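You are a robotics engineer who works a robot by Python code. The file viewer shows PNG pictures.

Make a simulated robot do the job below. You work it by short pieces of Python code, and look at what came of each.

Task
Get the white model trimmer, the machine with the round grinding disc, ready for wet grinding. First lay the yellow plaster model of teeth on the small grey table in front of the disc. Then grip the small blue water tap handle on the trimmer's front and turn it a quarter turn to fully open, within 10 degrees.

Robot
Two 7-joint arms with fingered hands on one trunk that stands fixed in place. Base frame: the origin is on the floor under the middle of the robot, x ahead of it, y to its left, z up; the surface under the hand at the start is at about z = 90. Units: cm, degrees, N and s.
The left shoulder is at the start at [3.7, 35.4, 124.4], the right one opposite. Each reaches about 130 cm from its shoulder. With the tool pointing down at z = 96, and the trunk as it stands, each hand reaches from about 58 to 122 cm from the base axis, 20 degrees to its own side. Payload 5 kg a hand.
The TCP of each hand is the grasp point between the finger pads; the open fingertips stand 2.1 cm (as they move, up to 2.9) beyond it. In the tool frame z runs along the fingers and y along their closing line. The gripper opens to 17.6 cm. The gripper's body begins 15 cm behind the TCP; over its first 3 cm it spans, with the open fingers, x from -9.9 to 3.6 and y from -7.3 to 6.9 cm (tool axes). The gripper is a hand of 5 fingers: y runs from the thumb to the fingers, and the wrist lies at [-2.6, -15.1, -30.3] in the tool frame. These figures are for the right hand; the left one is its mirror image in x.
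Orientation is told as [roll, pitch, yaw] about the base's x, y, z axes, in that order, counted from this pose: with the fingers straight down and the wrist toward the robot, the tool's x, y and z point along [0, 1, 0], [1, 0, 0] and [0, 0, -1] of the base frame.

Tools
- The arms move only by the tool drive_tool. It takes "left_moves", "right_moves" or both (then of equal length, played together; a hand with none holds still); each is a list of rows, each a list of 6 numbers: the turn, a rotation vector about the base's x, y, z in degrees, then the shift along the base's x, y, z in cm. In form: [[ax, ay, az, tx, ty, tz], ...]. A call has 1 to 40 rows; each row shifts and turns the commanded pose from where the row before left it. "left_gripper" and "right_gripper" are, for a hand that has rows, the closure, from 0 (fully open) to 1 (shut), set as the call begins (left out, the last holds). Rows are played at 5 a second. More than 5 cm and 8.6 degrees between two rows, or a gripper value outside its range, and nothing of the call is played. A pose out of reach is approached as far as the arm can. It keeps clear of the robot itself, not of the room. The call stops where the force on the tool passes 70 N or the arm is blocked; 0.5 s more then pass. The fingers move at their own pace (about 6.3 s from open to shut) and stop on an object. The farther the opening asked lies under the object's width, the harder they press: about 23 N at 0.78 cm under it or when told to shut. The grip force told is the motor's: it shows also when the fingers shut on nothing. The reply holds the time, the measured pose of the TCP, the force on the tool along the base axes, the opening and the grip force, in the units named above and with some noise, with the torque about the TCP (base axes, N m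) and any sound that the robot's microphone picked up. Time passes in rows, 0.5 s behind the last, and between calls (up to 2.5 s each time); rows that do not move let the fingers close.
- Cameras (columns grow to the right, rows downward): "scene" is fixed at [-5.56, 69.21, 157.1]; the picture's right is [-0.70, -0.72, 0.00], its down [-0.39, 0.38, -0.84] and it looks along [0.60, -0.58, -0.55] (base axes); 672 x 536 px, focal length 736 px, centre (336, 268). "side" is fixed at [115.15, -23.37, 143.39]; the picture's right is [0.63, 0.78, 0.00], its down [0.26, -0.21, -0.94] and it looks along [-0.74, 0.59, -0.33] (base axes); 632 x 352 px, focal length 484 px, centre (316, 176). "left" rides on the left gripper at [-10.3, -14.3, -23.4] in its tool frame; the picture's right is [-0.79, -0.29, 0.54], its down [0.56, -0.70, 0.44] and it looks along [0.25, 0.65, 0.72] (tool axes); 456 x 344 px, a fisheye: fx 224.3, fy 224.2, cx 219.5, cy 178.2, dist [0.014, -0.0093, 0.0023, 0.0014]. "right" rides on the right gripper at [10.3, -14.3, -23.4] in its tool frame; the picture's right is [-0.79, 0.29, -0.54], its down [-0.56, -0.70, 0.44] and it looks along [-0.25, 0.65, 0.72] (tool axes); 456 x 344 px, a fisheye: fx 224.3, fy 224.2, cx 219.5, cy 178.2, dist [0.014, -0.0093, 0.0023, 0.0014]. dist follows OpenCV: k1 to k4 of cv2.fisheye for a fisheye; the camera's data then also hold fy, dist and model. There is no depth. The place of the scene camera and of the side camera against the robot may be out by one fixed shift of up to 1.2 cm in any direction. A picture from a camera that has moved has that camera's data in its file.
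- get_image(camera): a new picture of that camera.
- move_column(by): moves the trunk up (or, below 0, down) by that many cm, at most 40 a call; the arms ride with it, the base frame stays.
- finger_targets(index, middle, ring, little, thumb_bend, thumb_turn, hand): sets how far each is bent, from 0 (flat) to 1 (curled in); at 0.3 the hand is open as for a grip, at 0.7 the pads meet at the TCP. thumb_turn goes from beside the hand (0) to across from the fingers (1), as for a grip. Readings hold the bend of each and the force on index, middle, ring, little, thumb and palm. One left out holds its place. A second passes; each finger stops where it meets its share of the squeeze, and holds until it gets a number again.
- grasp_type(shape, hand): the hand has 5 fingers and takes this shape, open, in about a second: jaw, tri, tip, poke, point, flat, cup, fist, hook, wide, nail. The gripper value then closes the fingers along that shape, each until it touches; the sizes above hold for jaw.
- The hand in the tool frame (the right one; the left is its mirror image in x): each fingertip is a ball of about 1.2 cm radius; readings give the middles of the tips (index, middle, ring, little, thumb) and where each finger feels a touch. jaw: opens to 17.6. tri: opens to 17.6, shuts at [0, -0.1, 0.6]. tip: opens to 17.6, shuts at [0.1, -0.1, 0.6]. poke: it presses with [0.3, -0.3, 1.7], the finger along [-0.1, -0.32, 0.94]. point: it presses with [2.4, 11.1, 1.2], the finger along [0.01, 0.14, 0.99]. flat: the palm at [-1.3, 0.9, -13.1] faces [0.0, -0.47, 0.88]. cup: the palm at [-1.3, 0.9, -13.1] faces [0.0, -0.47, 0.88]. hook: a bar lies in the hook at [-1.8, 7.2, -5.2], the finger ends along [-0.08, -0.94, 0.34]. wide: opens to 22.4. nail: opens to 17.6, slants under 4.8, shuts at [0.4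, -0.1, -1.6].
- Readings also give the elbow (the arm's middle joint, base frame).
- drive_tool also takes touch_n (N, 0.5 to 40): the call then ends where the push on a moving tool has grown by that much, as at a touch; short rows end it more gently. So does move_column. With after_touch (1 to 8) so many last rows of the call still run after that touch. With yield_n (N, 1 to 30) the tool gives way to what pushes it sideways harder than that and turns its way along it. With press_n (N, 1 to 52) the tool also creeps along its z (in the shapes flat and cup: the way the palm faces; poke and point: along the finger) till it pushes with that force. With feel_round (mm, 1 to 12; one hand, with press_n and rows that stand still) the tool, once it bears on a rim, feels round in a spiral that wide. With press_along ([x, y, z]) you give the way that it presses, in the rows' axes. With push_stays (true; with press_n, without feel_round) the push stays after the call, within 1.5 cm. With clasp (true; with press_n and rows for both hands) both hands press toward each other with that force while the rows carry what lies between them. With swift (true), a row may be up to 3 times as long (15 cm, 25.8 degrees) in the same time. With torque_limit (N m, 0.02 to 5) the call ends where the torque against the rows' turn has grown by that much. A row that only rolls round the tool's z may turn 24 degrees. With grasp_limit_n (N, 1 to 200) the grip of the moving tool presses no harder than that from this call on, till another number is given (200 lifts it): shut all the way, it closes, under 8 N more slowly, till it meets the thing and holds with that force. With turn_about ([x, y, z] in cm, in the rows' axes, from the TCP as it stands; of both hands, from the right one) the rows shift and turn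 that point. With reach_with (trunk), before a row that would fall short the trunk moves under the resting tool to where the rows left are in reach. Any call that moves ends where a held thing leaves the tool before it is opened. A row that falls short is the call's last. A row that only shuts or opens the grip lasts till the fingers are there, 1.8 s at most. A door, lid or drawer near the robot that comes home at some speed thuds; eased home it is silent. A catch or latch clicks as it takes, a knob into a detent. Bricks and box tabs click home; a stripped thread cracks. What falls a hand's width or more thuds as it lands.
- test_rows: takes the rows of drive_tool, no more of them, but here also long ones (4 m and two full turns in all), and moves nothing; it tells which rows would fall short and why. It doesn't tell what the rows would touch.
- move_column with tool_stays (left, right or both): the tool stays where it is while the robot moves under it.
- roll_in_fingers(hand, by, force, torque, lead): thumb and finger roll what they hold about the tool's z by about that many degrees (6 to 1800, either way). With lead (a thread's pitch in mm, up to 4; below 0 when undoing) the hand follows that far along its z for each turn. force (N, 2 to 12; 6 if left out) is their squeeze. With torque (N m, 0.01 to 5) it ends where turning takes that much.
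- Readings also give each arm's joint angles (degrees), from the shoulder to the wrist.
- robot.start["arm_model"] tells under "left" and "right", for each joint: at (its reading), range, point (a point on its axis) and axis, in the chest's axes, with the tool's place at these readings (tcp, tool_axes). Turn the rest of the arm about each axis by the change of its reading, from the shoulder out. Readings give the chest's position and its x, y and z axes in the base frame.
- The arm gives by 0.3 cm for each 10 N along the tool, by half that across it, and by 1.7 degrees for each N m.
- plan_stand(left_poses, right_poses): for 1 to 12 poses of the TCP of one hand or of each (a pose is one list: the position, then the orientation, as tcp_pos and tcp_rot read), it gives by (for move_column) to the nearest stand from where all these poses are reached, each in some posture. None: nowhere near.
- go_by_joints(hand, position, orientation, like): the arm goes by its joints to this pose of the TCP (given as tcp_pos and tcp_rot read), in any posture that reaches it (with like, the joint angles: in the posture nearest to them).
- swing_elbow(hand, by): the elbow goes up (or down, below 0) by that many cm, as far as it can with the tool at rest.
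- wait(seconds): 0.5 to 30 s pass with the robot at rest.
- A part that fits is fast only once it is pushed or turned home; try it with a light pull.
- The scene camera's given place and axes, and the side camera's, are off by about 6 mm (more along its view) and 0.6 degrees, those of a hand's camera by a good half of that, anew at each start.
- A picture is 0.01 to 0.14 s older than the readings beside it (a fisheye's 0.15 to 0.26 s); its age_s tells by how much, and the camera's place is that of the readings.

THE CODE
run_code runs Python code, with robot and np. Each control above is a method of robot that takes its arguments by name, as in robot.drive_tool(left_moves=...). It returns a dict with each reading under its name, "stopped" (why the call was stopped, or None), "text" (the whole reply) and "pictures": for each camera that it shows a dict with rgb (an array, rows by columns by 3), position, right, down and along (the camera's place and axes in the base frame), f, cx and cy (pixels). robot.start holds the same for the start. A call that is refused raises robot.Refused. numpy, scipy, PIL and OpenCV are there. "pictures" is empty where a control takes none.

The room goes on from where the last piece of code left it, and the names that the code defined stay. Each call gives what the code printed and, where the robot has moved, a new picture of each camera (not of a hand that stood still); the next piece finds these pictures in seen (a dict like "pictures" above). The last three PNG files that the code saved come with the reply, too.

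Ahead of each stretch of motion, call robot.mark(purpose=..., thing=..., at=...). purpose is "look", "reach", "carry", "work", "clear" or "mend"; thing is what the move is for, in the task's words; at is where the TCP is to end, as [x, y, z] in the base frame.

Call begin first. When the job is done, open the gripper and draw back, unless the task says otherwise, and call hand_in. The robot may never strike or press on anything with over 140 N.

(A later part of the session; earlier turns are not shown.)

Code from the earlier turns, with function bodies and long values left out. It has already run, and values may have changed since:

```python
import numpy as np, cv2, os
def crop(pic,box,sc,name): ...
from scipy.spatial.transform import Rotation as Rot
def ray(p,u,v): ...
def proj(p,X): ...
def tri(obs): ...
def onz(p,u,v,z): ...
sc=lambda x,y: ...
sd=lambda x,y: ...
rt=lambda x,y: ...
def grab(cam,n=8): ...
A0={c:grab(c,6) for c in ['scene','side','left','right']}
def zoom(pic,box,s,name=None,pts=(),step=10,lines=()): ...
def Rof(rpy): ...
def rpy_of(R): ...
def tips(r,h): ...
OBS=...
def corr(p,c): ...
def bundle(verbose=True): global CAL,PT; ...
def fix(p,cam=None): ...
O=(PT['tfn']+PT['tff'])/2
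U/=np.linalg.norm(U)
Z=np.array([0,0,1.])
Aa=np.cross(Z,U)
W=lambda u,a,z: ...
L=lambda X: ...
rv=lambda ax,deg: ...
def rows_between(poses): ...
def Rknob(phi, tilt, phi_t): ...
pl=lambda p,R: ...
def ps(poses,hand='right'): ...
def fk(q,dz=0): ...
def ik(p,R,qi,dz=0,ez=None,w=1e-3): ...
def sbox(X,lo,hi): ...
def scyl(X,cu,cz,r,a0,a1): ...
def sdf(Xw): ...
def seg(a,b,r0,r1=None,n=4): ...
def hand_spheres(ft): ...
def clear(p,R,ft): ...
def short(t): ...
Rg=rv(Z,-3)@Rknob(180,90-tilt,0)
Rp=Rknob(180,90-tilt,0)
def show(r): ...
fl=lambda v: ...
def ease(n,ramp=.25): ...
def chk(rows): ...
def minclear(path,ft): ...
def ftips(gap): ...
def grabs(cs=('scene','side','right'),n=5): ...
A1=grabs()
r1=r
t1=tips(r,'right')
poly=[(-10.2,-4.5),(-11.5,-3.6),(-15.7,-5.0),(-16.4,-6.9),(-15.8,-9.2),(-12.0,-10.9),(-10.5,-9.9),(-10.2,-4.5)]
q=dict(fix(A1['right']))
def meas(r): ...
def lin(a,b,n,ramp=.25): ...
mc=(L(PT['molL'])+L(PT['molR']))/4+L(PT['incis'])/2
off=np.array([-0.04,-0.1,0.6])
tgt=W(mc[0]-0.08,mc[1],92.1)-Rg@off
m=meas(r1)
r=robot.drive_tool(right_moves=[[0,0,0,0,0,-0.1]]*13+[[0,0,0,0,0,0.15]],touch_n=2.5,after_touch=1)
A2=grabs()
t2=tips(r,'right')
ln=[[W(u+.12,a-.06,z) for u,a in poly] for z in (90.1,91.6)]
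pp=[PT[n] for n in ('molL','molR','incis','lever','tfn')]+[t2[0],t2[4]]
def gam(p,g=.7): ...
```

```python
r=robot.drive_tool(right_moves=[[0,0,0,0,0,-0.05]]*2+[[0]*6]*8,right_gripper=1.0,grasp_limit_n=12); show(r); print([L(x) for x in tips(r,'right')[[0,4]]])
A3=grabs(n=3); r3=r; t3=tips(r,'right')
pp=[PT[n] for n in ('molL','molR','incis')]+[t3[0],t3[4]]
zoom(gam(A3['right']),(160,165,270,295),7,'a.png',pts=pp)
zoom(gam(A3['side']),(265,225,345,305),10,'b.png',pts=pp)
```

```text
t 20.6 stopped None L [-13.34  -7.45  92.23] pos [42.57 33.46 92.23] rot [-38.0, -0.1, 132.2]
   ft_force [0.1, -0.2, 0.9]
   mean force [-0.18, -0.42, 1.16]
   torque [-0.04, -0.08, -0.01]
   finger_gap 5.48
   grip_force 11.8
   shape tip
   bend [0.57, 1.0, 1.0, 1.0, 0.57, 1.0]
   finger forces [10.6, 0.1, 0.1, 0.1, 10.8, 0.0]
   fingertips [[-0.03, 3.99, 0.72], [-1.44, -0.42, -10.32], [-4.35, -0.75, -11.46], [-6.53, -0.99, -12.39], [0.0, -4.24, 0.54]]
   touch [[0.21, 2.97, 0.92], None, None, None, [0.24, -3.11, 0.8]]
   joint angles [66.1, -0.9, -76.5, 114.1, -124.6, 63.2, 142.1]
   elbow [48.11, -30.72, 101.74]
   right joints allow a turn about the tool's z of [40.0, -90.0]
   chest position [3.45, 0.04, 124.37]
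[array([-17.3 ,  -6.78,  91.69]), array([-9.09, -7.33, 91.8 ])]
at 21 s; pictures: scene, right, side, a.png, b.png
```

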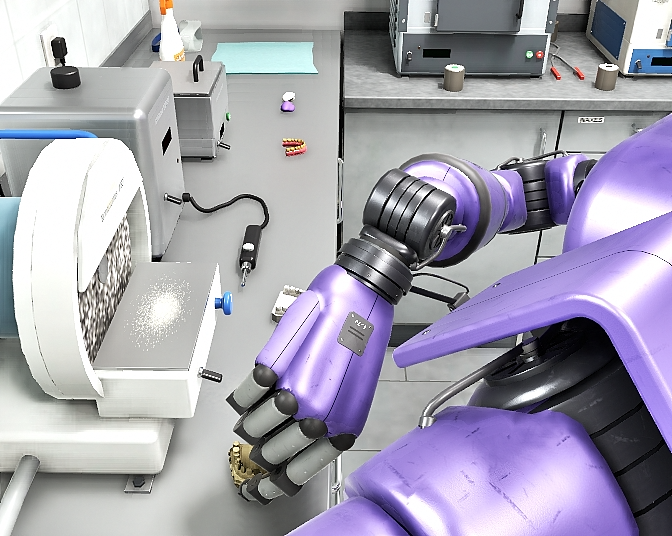

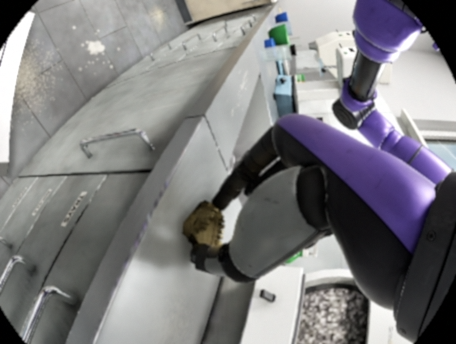

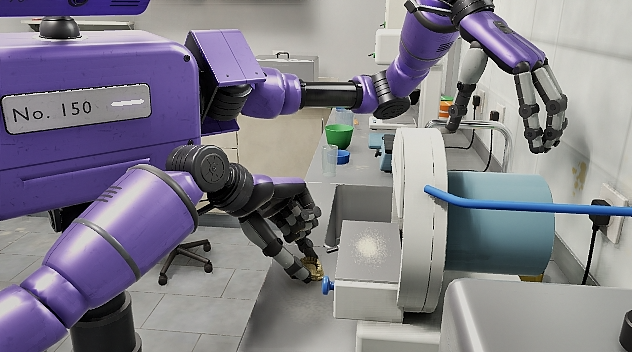

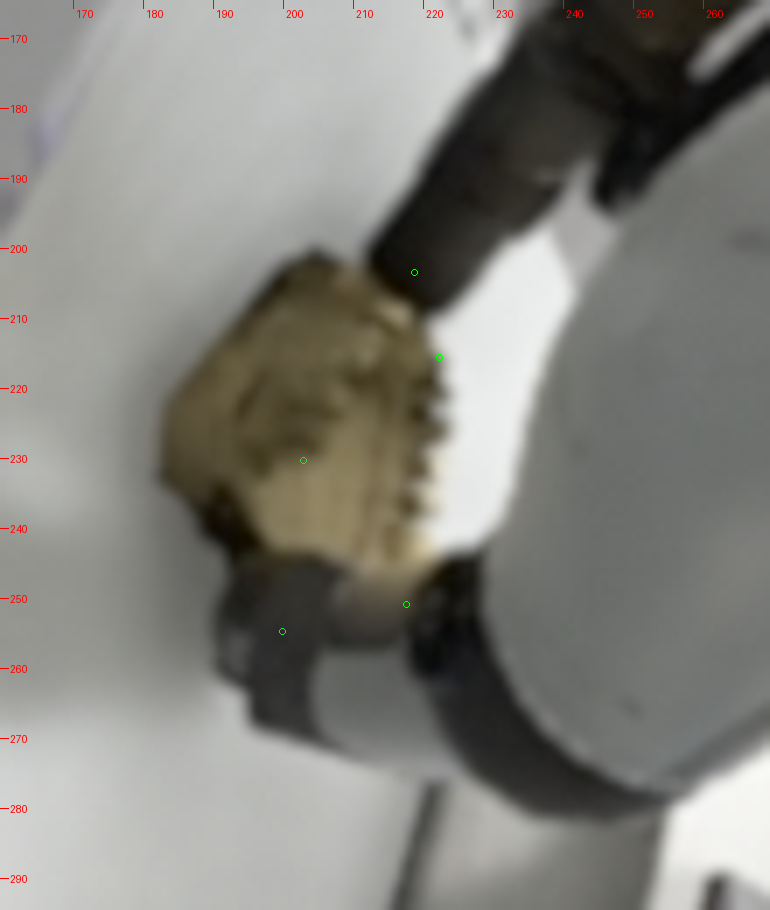

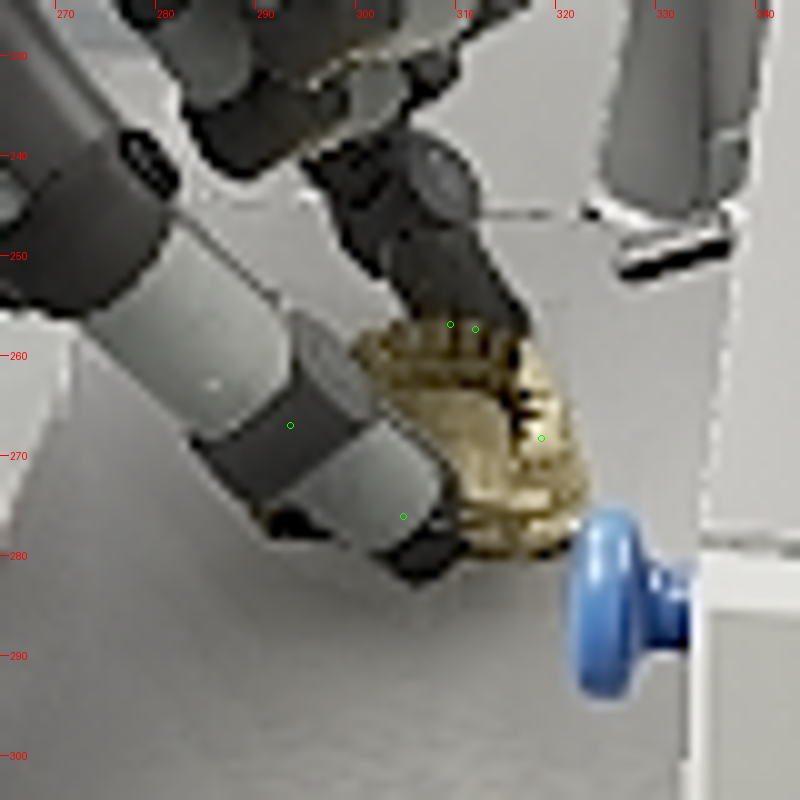

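```python
place=W(0,4.9,106.1)
robot.mark(purpose='carry',thing='yellow plaster model of teeth',at=fl(place))
r=robot.drive_tool(right_moves=[[0,0,0,0,0,z] for z in (.2,.4,.7,.9,.9)]); show(r)
A4=grabs(n=3); r4=r
def carried(X,ra,rb):
    pa,Ra=meas(ra);pb,Rb=meas(rb); return pb+Rb@Ra.T@(X-pa)
pp=[carried(PT[n],r3,r) for n in ('molL','molR','incis')]
zoom(gam(A4['right']),(160,165,270,295),7,'a.png',pts=pp)
zoom(gam(A4['side']),(265,215,345,295),10,'b.png',pts=pp)
```

```text
t 22.1 stopped None L [-13.25  -7.6   95.05] pos [42.52 33.29 95.05] rot [-38.0, -0.1, 132.2]
   ft_force [0.5, 0.1, -1.3]
   torque [-0.02, 0.03, -0.01]
   finger_gap 5.46
   grip_force 12.3
   shape tip
   bend [0.57, 1.0, 1.0, 1.0, 0.57, 1.0]
   finger forces [10.2, 0.0, 0.0, 0.0, 9.7, 0.1]
   fingertips [[0.04, 3.88, 0.69], [-1.44, -0.42, -10.32], [-4.35, -0.75, -11.46], [-6.53, -0.99, -12.39], [0.0, -4.24, 0.54]]
   touch [[0.18, 2.98, 0.89], None, None, None, [0.3, -3.12, 0.91]]
   joint angles [67.8, -1.7, -74.4, 114.5, -122.7, 65.1, 142.9]
   elbow [48.69, -30.52, 103.59]
   right joints allow a turn about the tool's z of [40.0, -90.0]
   chest position [3.46, 0.06, 124.36]
at 22 s; pictures: scene, right, side, a.png, b.png
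```

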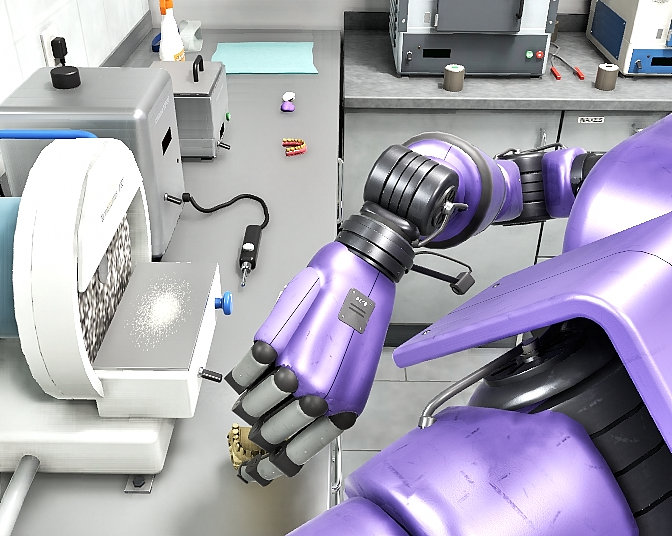

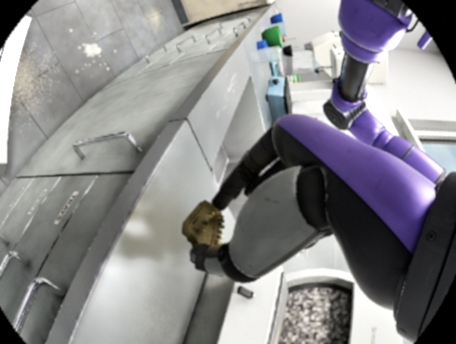

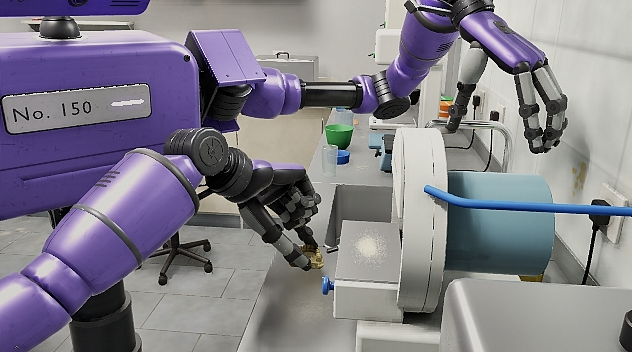

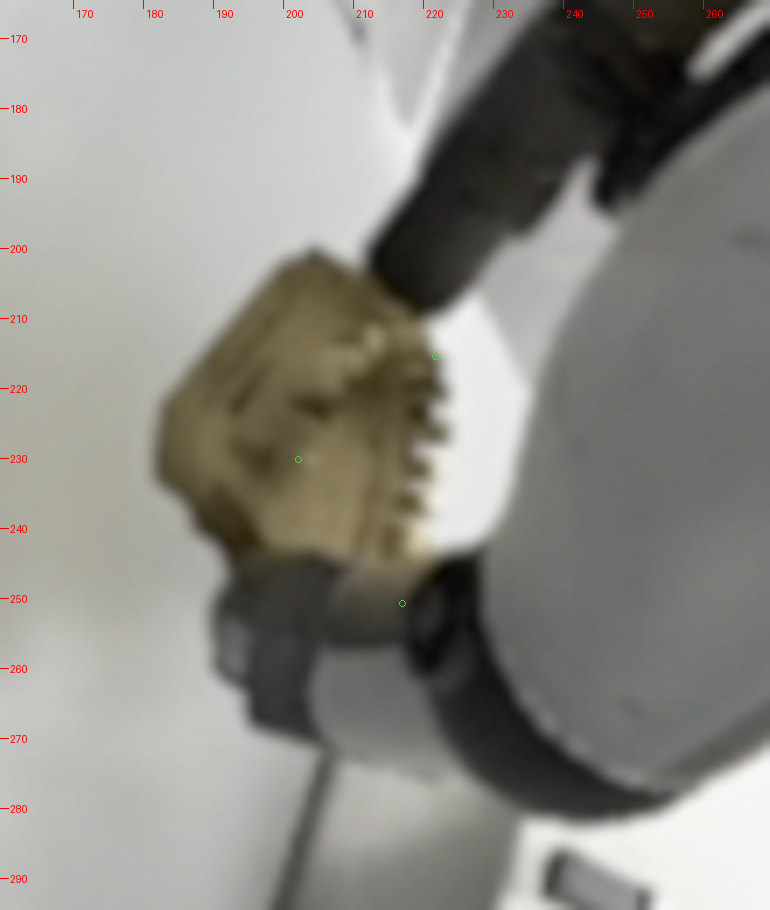

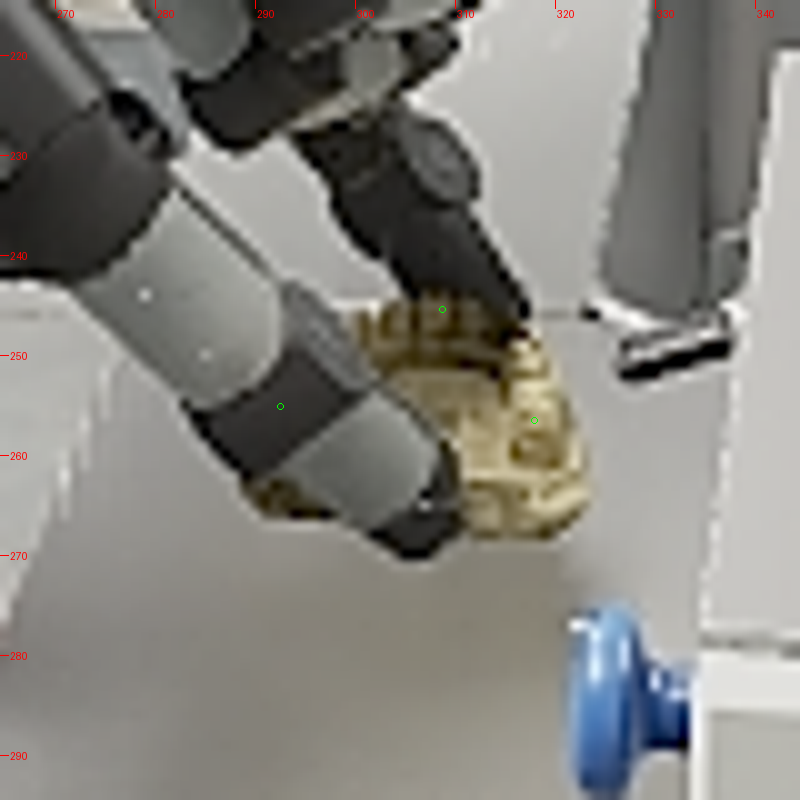

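```python
zoom(gam(A4['side']),(280,160,420,240),8,'a.png')
zoom(gam(A4['scene']),(200,330,300,440),8,'b.png')
s=fix(A4['scene']); d=fix(A4['side'])
def onu(p,u,v,uu):
    o,dd=ray(p,u,v); return L(o+dd*(uu-(o-O)@U)/(dd@U))
for uu in (-14,-16,-18): print(onu(s,223,378,uu),onu(d,325,197,uu))
print('guard',onu(s,84,291,-13),onu(s,140,184,13),onu(d,391.5,170,-13),onu(d,400,218,13))
```

```text
[-14.    -4.45 105.48] [-14.    -3.8  107.55]
[-16.    -4.86 107.26] [-16.    -3.97 106.75]
[-18.    -5.26 109.04] [-18.    -4.14 105.95]
guard [-13.     8.92 115.94] [ 13.     9.44 114.9 ] [-13.     9.21 114.22] [ 13.     9.29 115.63]
at 22 s; pictures: a.png, b.png
```

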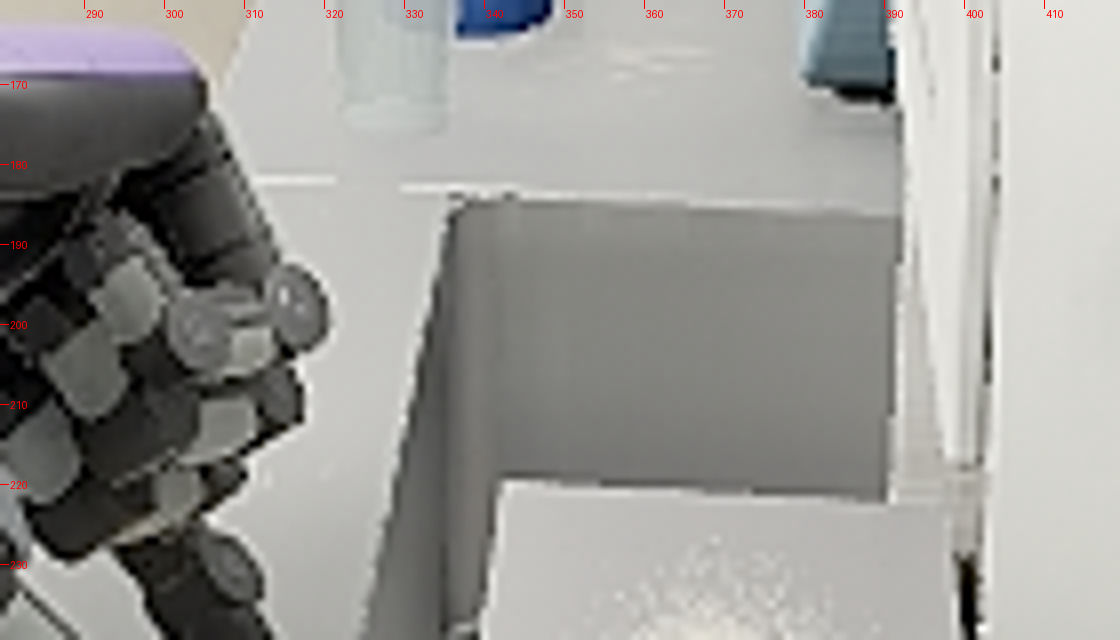

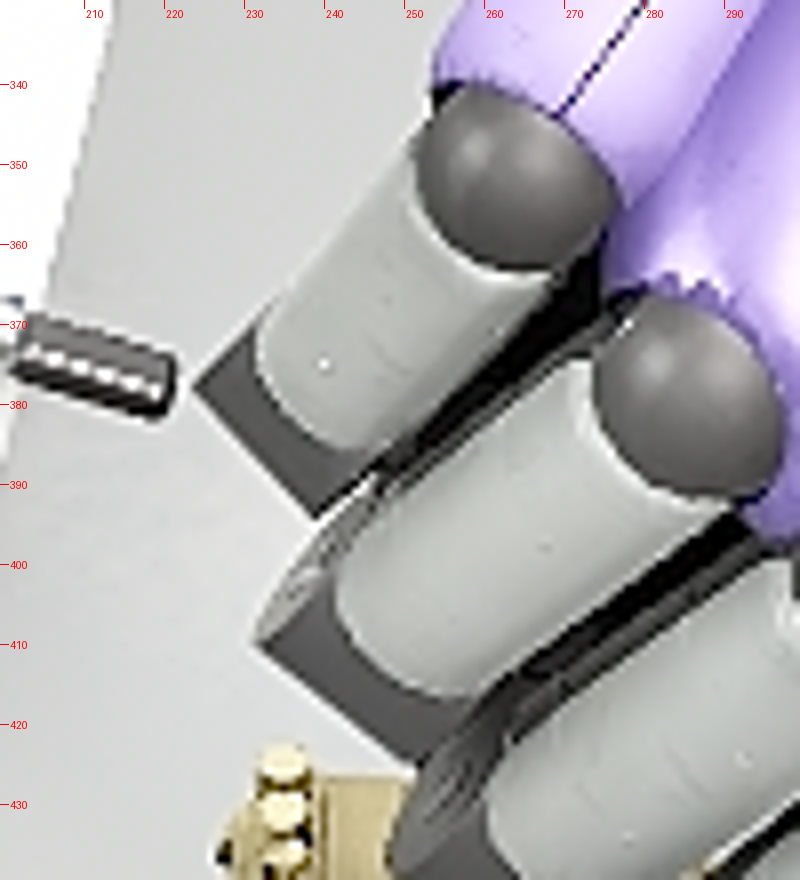

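```python
from scipy.special import comb
def bez(cp,Ra,Rb,n,ramp=.25):
    cp=np.array(cp); k=len(cp)-1; ts=np.linspace(0,1,400)
    C=sum(comb(k,i)*(ts**i*(1-ts)**(k-i))[:,None]*cp[i] for i in range(k+1))
    sl=np.r_[0,np.cumsum(np.linalg.norm(np.diff(C,axis=0),axis=1))]; sl/=sl[-1]
    v=Rot.from_matrix(Rb@Ra.T).as_rotvec()
    return [(cp[0],Ra)]+[(np.array([np.interp(t,sl,C[:,j]) for j in range(3)]),Rot.from_rotvec(v*t).as_matrix()@Ra) for t in ease(n,ramp)]
p0=meas(r4)[0]+Z*.1
path=bez([p0,W(-13.3,-8,108),W(-12,-7.5,112),W(-1,4,110.5),W(0,4.7,107.2)],Rg,Rp,24)
mod=np.array([W(u,a,z) for u,a in poly for z in (90.1,92)])-meas(r3)[0]
print(minclear(path,r4['right_fingertips']),{k:round(min(sdf(p+mod)[k].min() for p,R in path[:-4]),1) for k in ('table','lever','housing')})
rows=rows_between(path); print(chk(rows)); tt=robot.test_rows(right_moves=rows)['text']; print(short(tt))
if tt.startswith('every row') and min(sdf(p+mod)['table'].min() for p,R in path[:-4])>1.8:
    r=robot.drive_tool(right_moves=rows); show(r); r5=r; A5=grabs(n=3)
    pp=[carried(PT[n],r3,r) for n in ('molL','molR','incis')]+[PT[n] for n in('tfn','tff','tbn','tbf','knob','lever')]
    zoom(gam(A5['right']),(60,130,300,344),4,'a.png',pts=pp)
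    zoom(gam(A5['side']),(310,150,430,300),7,'b.png',pts=pp)
    zoom(gam(A5['scene']),(60,180,260,400),4.5,'c.png',pts=pp)
```

```text
{'bench': 3.2, 'table': 1.3, 'housing': 0.9, 'lever': 3.4, 'white': 18.1, 'grey': 26.5, 'knob': 6.3} {'table': np.float64(2.5), 'lever': np.float64(2.5), 'housing': np.float64(4.1)}
(24, np.float64(0.15), np.float64(1.54))
every row is in reach
t 27.5 stopped None L [  0.07   4.73 107.12] pos [ 60.66  32.61 107.12] rot [-38.0, -0.1, 135.2]
   ft_force [-0.3, -0.4, -1.5]
   torque [0.0, 0.09, 0.1]
   finger_gap 5.5
   grip_force 12.4
   shape tip
   bend [0.57, 1.0, 1.0, 1.0, 0.57, 1.0]
   finger forces [10.7, 0.0, 0.0, 0.0, 10.3, 0.0]
   fingertips [[-0.01, 3.91, 0.67], [-1.44, -0.42, -10.32], [-4.34, -0.83, -11.49], [-6.53, -0.99, -12.39], [0.0, -4.24, 0.54]]
   touch [[0.19, 3.05, 0.87], None, None, None, [0.18, -3.13, 0.87]]
   joint angles [82.2, 0.1, -66.4, 93.3, -95.2, 63.0, 119.4]
   elbow [53.01, -31.91, 115.38]
   right joints allow a turn about the tool's z of [60.0, -110.0]
   chest position [3.47, 0.05, 124.37]
at 27 s; pictures: scene, right, side, a.png, b.png, c.png
```

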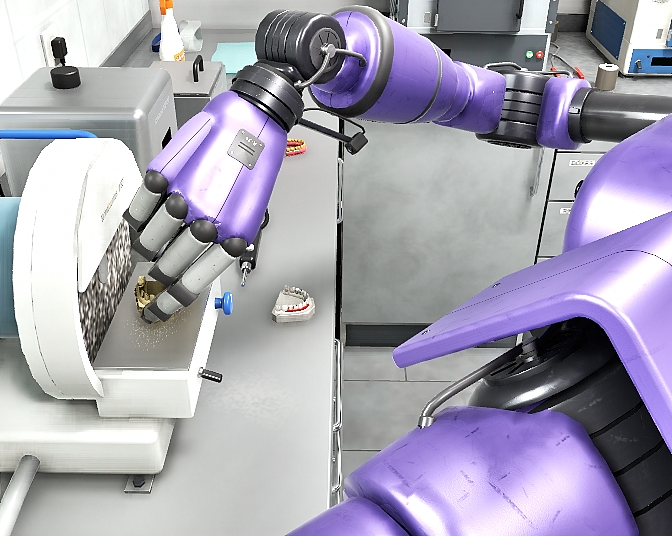

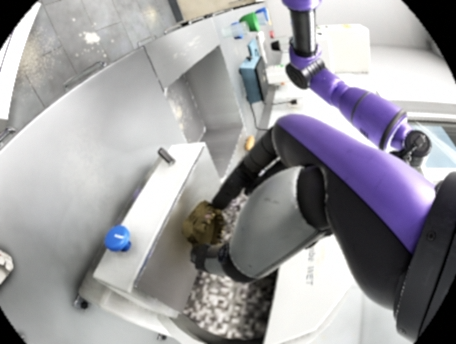

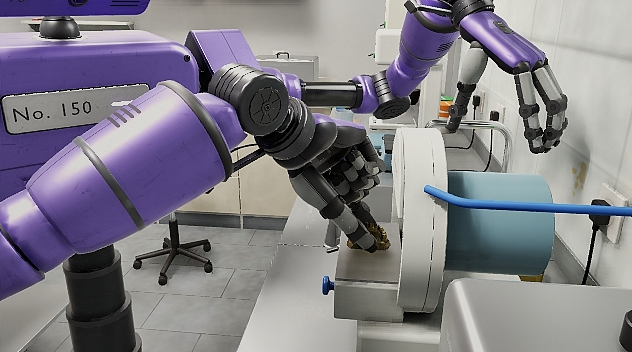

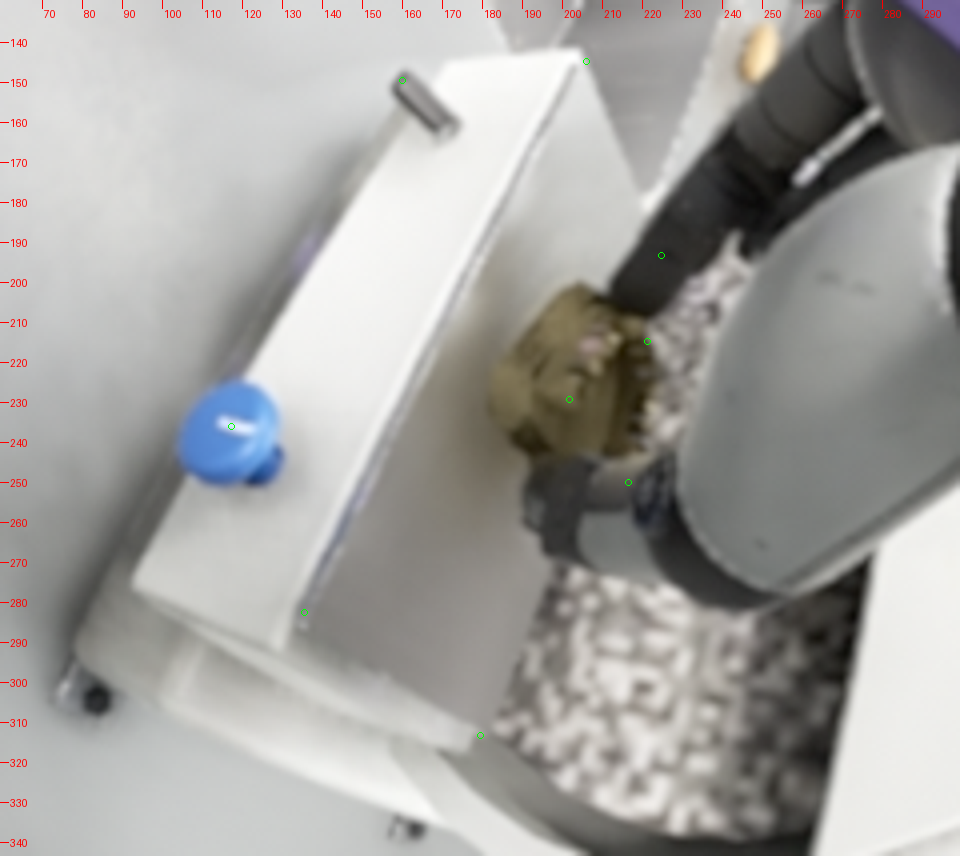

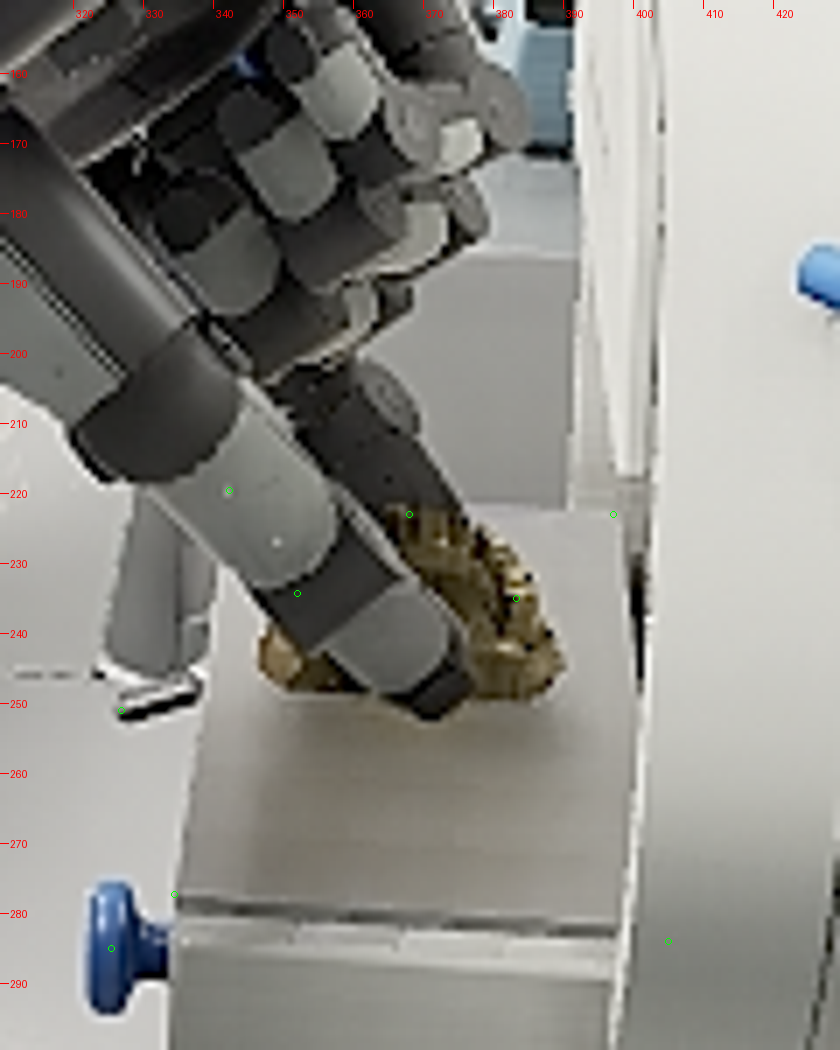

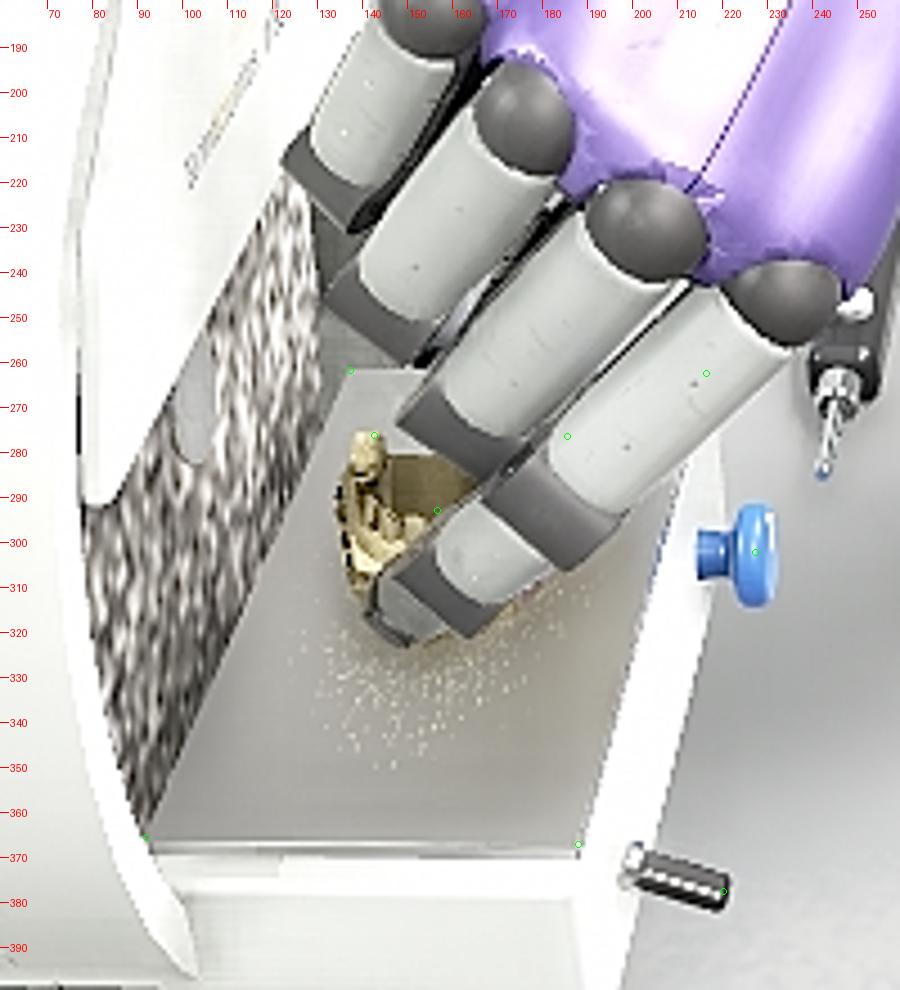

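```python
r=robot.drive_tool(right_moves=[[0,0,0,0,0,-0.2]]*3+[[0,0,0,0,0,-0.1]]*12,touch_n=2.0); print(r['stopped'],L(meas(r)[0]),r['right_ft_force'],r['right_finger forces'])
if r['stopped'] and 105.5<meas(r)[0][2]<106.6:
    robot.mark(purpose='clear',thing='yellow plaster model of teeth',at=fl(W(0,1,112)))
    r=robot.drive_tool(right_moves=[[0]*6]*4,right_gripper=0.52)
show(r); r6=r; A6=grabs(n=5)
zoom(gam(A6['right'],1),(85,205,155,295),11,'a.png',pts=[PT['knob'],PT['tff']])
zoom(gam(A6['side']),(310,200,430,300),8,'b.png')
zoom(gam(A6['right'],1),(140,125,260,295),6,'c.png')
```

```text
stopped in row 11 (right hand): the force on the tool changed by as much as was asked; the commanded pose now lies on the row's line, as far along as the tool got [ -0.02   4.68 106.21] [-0.6, 0.7, 0.9] [11.7, 0.0, 0.0, 0.0, 10.7, 0.0]
t 32.1 stopped None L [ -0.01   4.68 106.18] pos [ 60.57  32.64 106.18] rot [-38.0, -0.1, 135.2]
   ft_force [0.2, 0.0, 0.8]
   mean force [0.07, 0.06, 0.26]
   torque [0.0, 0.03, 0.02]
   finger_gap 8.44
   grip_force 0.1
   shape tip
   bend [0.5, 0.93, 0.95, 0.96, 0.51, 1.0]
   finger forces [0.0, 0.0, 0.0, 0.0, 0.0, 0.0]
   fingertips [[-0.01, 5.49, 0.67], [-1.5, -0.59, -8.28], [-4.43, -1.36, -9.73], [-6.35, -1.43, -10.74], [-0.02, -5.75, 0.5]]
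   joint angles [81.5, 0.3, -66.8, 93.5, -95.7, 62.6, 119.2]
   elbow [52.71, -32.3, 115.11]
   right joints allow a turn about the tool's z of [70.0, -120.0]
   chest position [3.47, 0.05, 124.37]
at 32 s; pictures: scene, right, side, a.png, b.png, c.png
```

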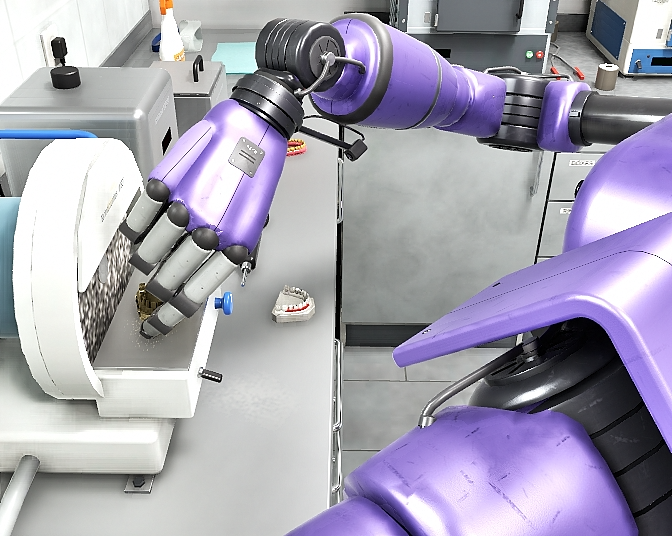

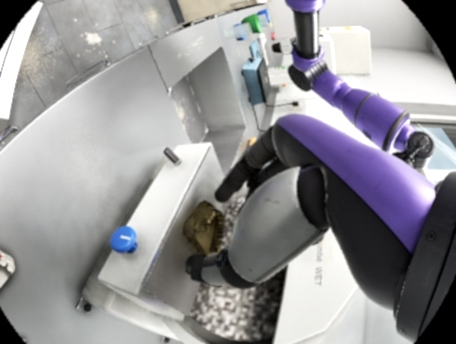

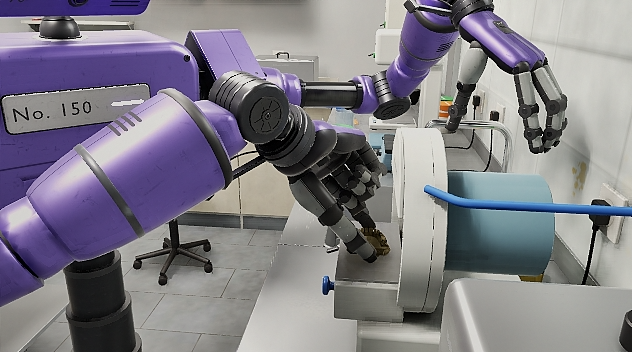

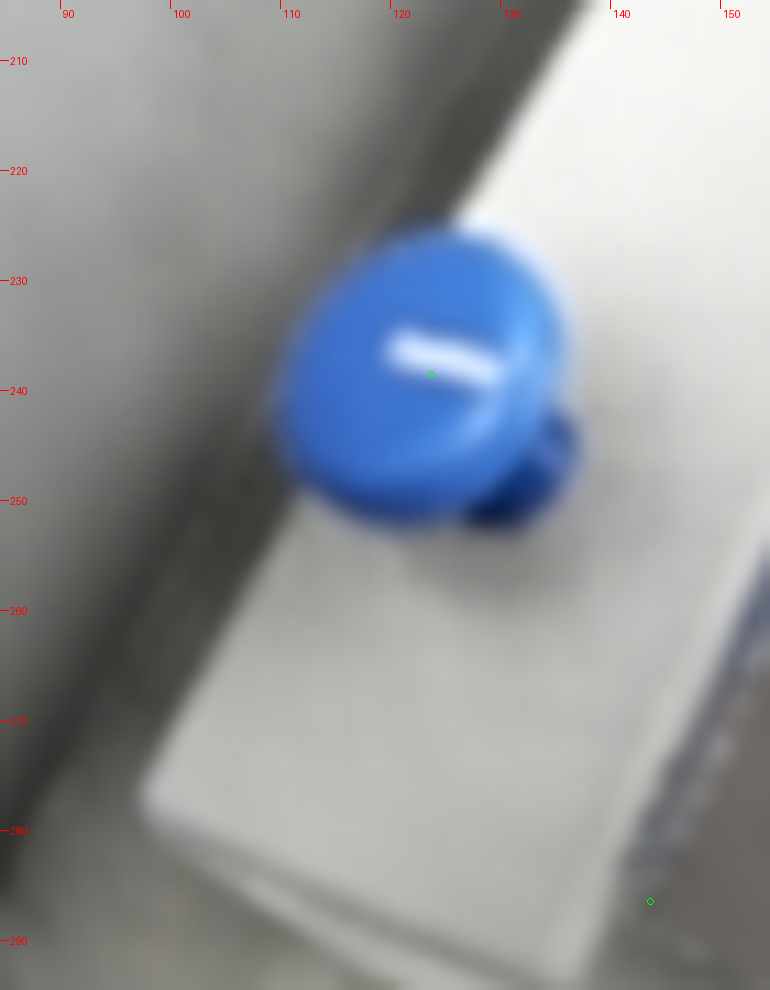

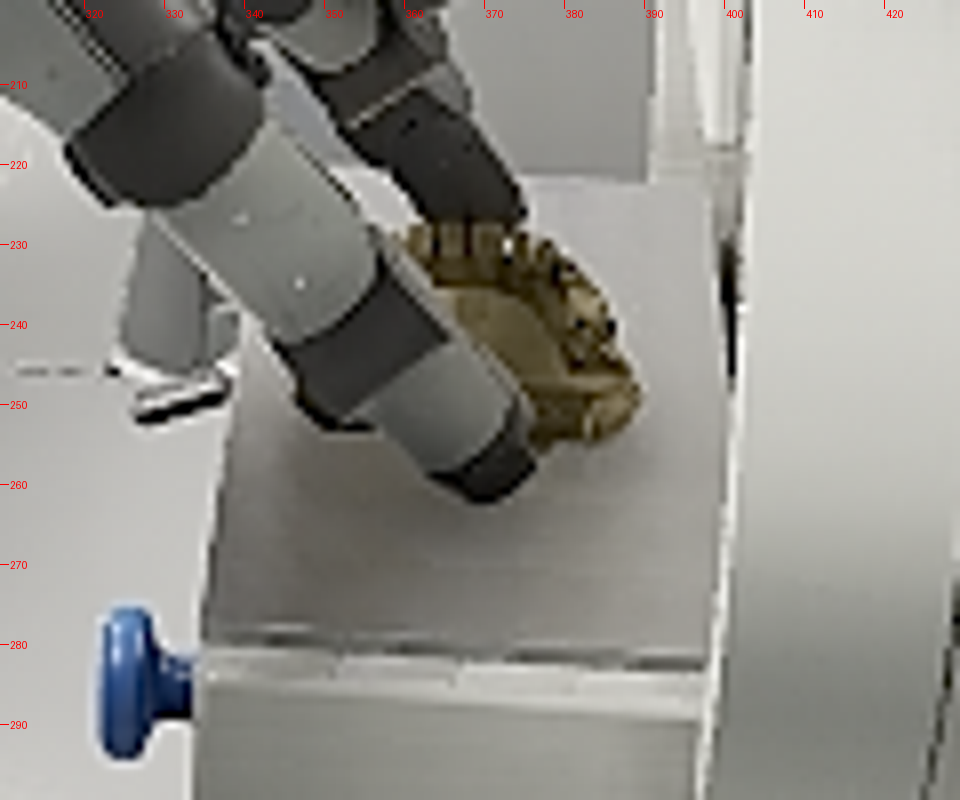

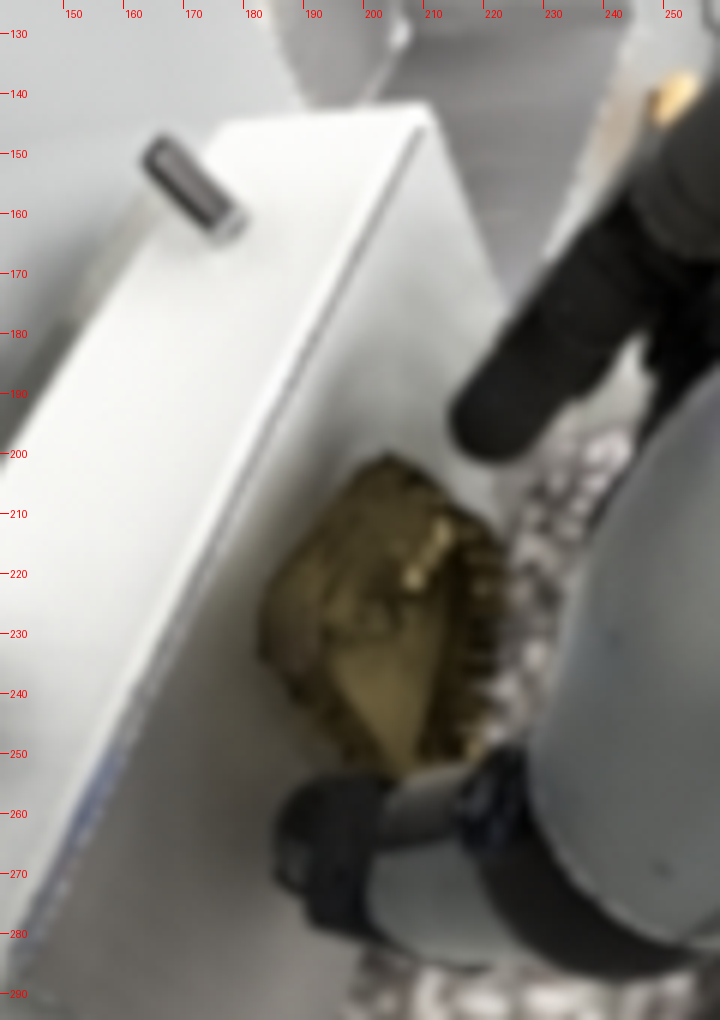

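```python
OBS['knob']+=[(A6['right'],122.7,238.8),(A5['right'],116.5,237.5)]; OBS['lever'].append((A6['right'],166,150)); OBS['tfn'].append((A6['right'],210.3,145.5)); OBS['tff'].append((A6['right'],142.3,285.5))
bundle(False)
for n in ('lever','knob','tfn','tff'): print(n,L(PT[n]),np.array([np.linalg.norm(proj(fix(p),PT[n])-[u,v]) for p,u,v in OBS[n]]))
K=PT['knob']
def ona(p,u,v,aa):
    o,dd=ray(fix(p),u,v); return L(o+dd*(aa-(o-O)@Aa)/(dd@Aa))
m1,m2=ona(A6['right'],120.3,236.1,-2.3),ona(A6['right'],129.5,238.4,-2.3); print('mark',m1,m2,np.degrees(np.arctan2(m2[2]-m1[2],m2[0]-m1[0])))
print('side extents',[onu(fix(A0['side']),u,v,7.1) for u,v in[(321.8,285),(328.6,285),(325.2,275.4),(325.2,294.4)]],'face',onu(fix(A0['scene']),214.3,302.7,7.1))
ftk=[[0,2.7,.7]]+r3['right_fingertips'][1:4]+[[0,-2.9,.55]]
offk=np.array([0,-0.07,0.65])
def kpose(ph,tl_,back=0):
    R=Rknob(ph,tl_,0); return K-Aa*.08-R@offk-back*R[:,2],R
cur=(meas(r6)[0],Rp)
for ph0,tl_ in [(150,15),(160,15),(160,25),(170,15),(170,25)]:
    kn=[cur,(W(1,0,112),Rp),kpose(ph0,tl_,5)]+[kpose(ph0+d,tl_) for d in (0,25,50,75,100)]
    print(ph0,tl_,short(robot.test_rows(right_moves=rows_between(kn))['text']),minclear(kn[2:],ftk))
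```

```text
lever [-6.78 -2.66 99.17] [0.48 0.26 0.27 0.19 0.71 0.31]
knob [  7.26  -1.73 100.18] [0.56 0.39 0.28 0.79 0.33 0.84]
tfn [-10.68  -0.01 104.06] [0.26 0.67 0.4  0.68]
tff [ 11.03  -0.06 104.06] [0.44 0.33 0.38 0.76 0.49]
mark [  7.24  -2.3  100.25] [  7.26  -2.3  101.7 ] 89.15975481314103
side extents [array([  7.1 ,  -2.37, 100.08]), array([  7.1 ,  -1.23, 100.16]), array([  7.1 ,  -1.82, 101.95]), array([ 7.1 , -1.78, 98.29])] face [  7.1    0.01 100.18]
150 15 every row is in reach {'bench': 1.1, 'table': 0.6, 'housing': 9.9, 'lever': 4.2, 'white': 3.7, 'grey': 27.3, 'knob': -0.2}
160 15 every row is in reach {'bench': 0.7, 'table': 0.6, 'housing': 9.9, 'lever': 4.2, 'white': 4.7, 'grey': 27.3, 'knob': -0.2}
160 25 every row is in reach {'bench': 0.9, 'table': 0.6, 'housing': 9.9, 'lever': 2.8, 'white': 5.6, 'grey': 27.3, 'knob': -0.2}
170 15 every row is in reach {'bench': 0.6, 'table': 0.6, 'housing': 9.9, 'lever': 4.4, 'white': 5.2, 'grey': 27.4, 'knob': -0.2}
170 25 every row is in reach {'bench': 0.6, 'table': 0.6, 'housing': 9.9, 'lever': 3.0, 'white': 5.8, 'grey': 27.4, 'knob': -0.2}
at 32 s; pictures: scene, side
```

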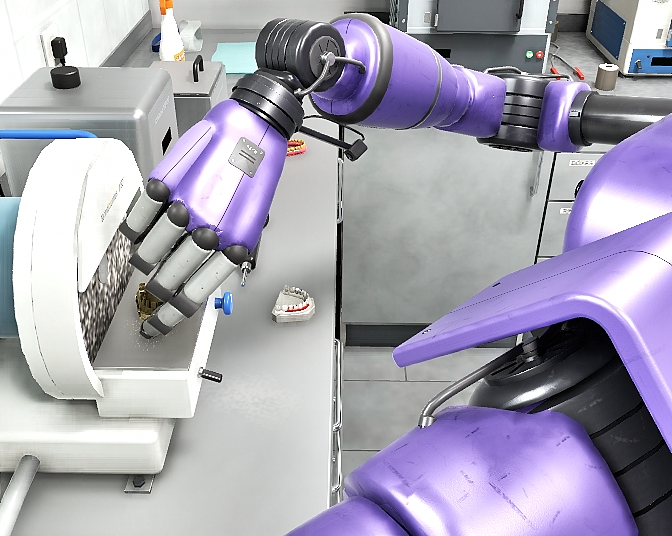

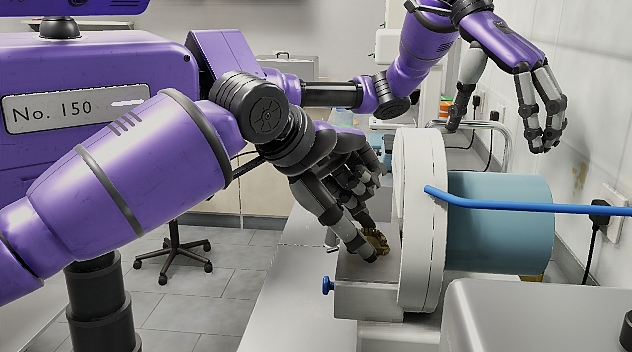

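```python
ph0,tl_=155,20
up=(W(0,1,111.5),Rp)
pa=lin(cur,up,5,.3)
prek=kpose(ph0,tl_,3.5)
pb=bez([up[0],W(2,-5,113),W(7,-9,105),prek[0]],Rp,prek[1],16)
print(minclear(pa,r6['right_fingertips']),minclear(pb,r6['right_fingertips']),chk(rows_between(pb)))
tt=robot.test_rows(right_moves=rows_between(pa+pb[1:]+[kpose(ph0+d,tl_) for d in range(0,101,10)]))['text']; print(short(tt))
c=minclear(pb,r6['right_fingertips'])
if tt.startswith('every row') and min(c.values())>1.5:
    r=robot.drive_tool(right_moves=rows_between(pa)); print(r['stopped'],L(meas(r)[0]))
    robot.mark(purpose='reach',thing='blue water tap handle',at=fl(kpose(ph0,tl_)[0]))
    r=robot.drive_tool(right_moves=rows_between(pb),right_gripper=0.68); show(r); r7=r; print(L(prek[0]),rpy_of(prek[1]))
    A7=grabs(); t7=tips(r,'right'); pp=[K,t7[0],t7[4]]
    zoom(gam(A7['right'],.9),(160,170,280,300),7,'a.png',pts=pp)
    zoom(gam(A7['side']),(270,220,410,330),7,'b.png',pts=pp)
    zoom(gam(A7['scene']),(120,240,320,380),5,'c.png',pts=pp)
```

```text
{'bench': 14.3, 'table': 0.4, 'housing': 0.7, 'lever': 5.3, 'white': 16.7, 'grey': 26.2, 'knob': 5.3} {'bench': 7.5, 'table': 3.9, 'housing': 4.4, 'lever': 7.6, 'white': 4.3, 'grey': 26.8, 'knob': 3.6} (16, np.float64(3.12), np.float64(1.34))
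every row is in reach
None [ -0.1    1.21 111.47]
t 37.7 stopped None L [  7.86  -5.64 101.41] pos [ 58.85  19.77 101.41] rot [-69.9, -24.9, 135.2]
   ft_force [-0.3, -0.1, 0.1]
   torque [-0.04, 0.03, -0.01]
   finger_gap 5.61
   grip_force 0.1
   shape tip
   bend [0.56, 0.93, 0.95, 0.96, 0.57, 1.0]
   finger forces [0.0, 0.1, 0.1, 0.0, 0.0, 0.0]
   fingertips [[0.12, 4.17, 0.68], [-1.57, -0.65, -8.28], [-4.26, -1.31, -9.7], [-6.31, -1.52, -10.75], [0.01, -4.21, 0.39]]
   joint angles [47.2, 25.7, -59.5, 118.8, -95.2, 25.2, 92.9]
   elbow [36.96, -54.16, 91.73]
   right joints allow a turn about the tool's z of [80.0, -220.0]
   chest position [3.47, 0.04, 124.36]
[  7.8   -5.71 101.5 ] [-70.   -25.   135.08]
at 38 s; pictures: scene, right, side, a.png, b.png, c.png
```

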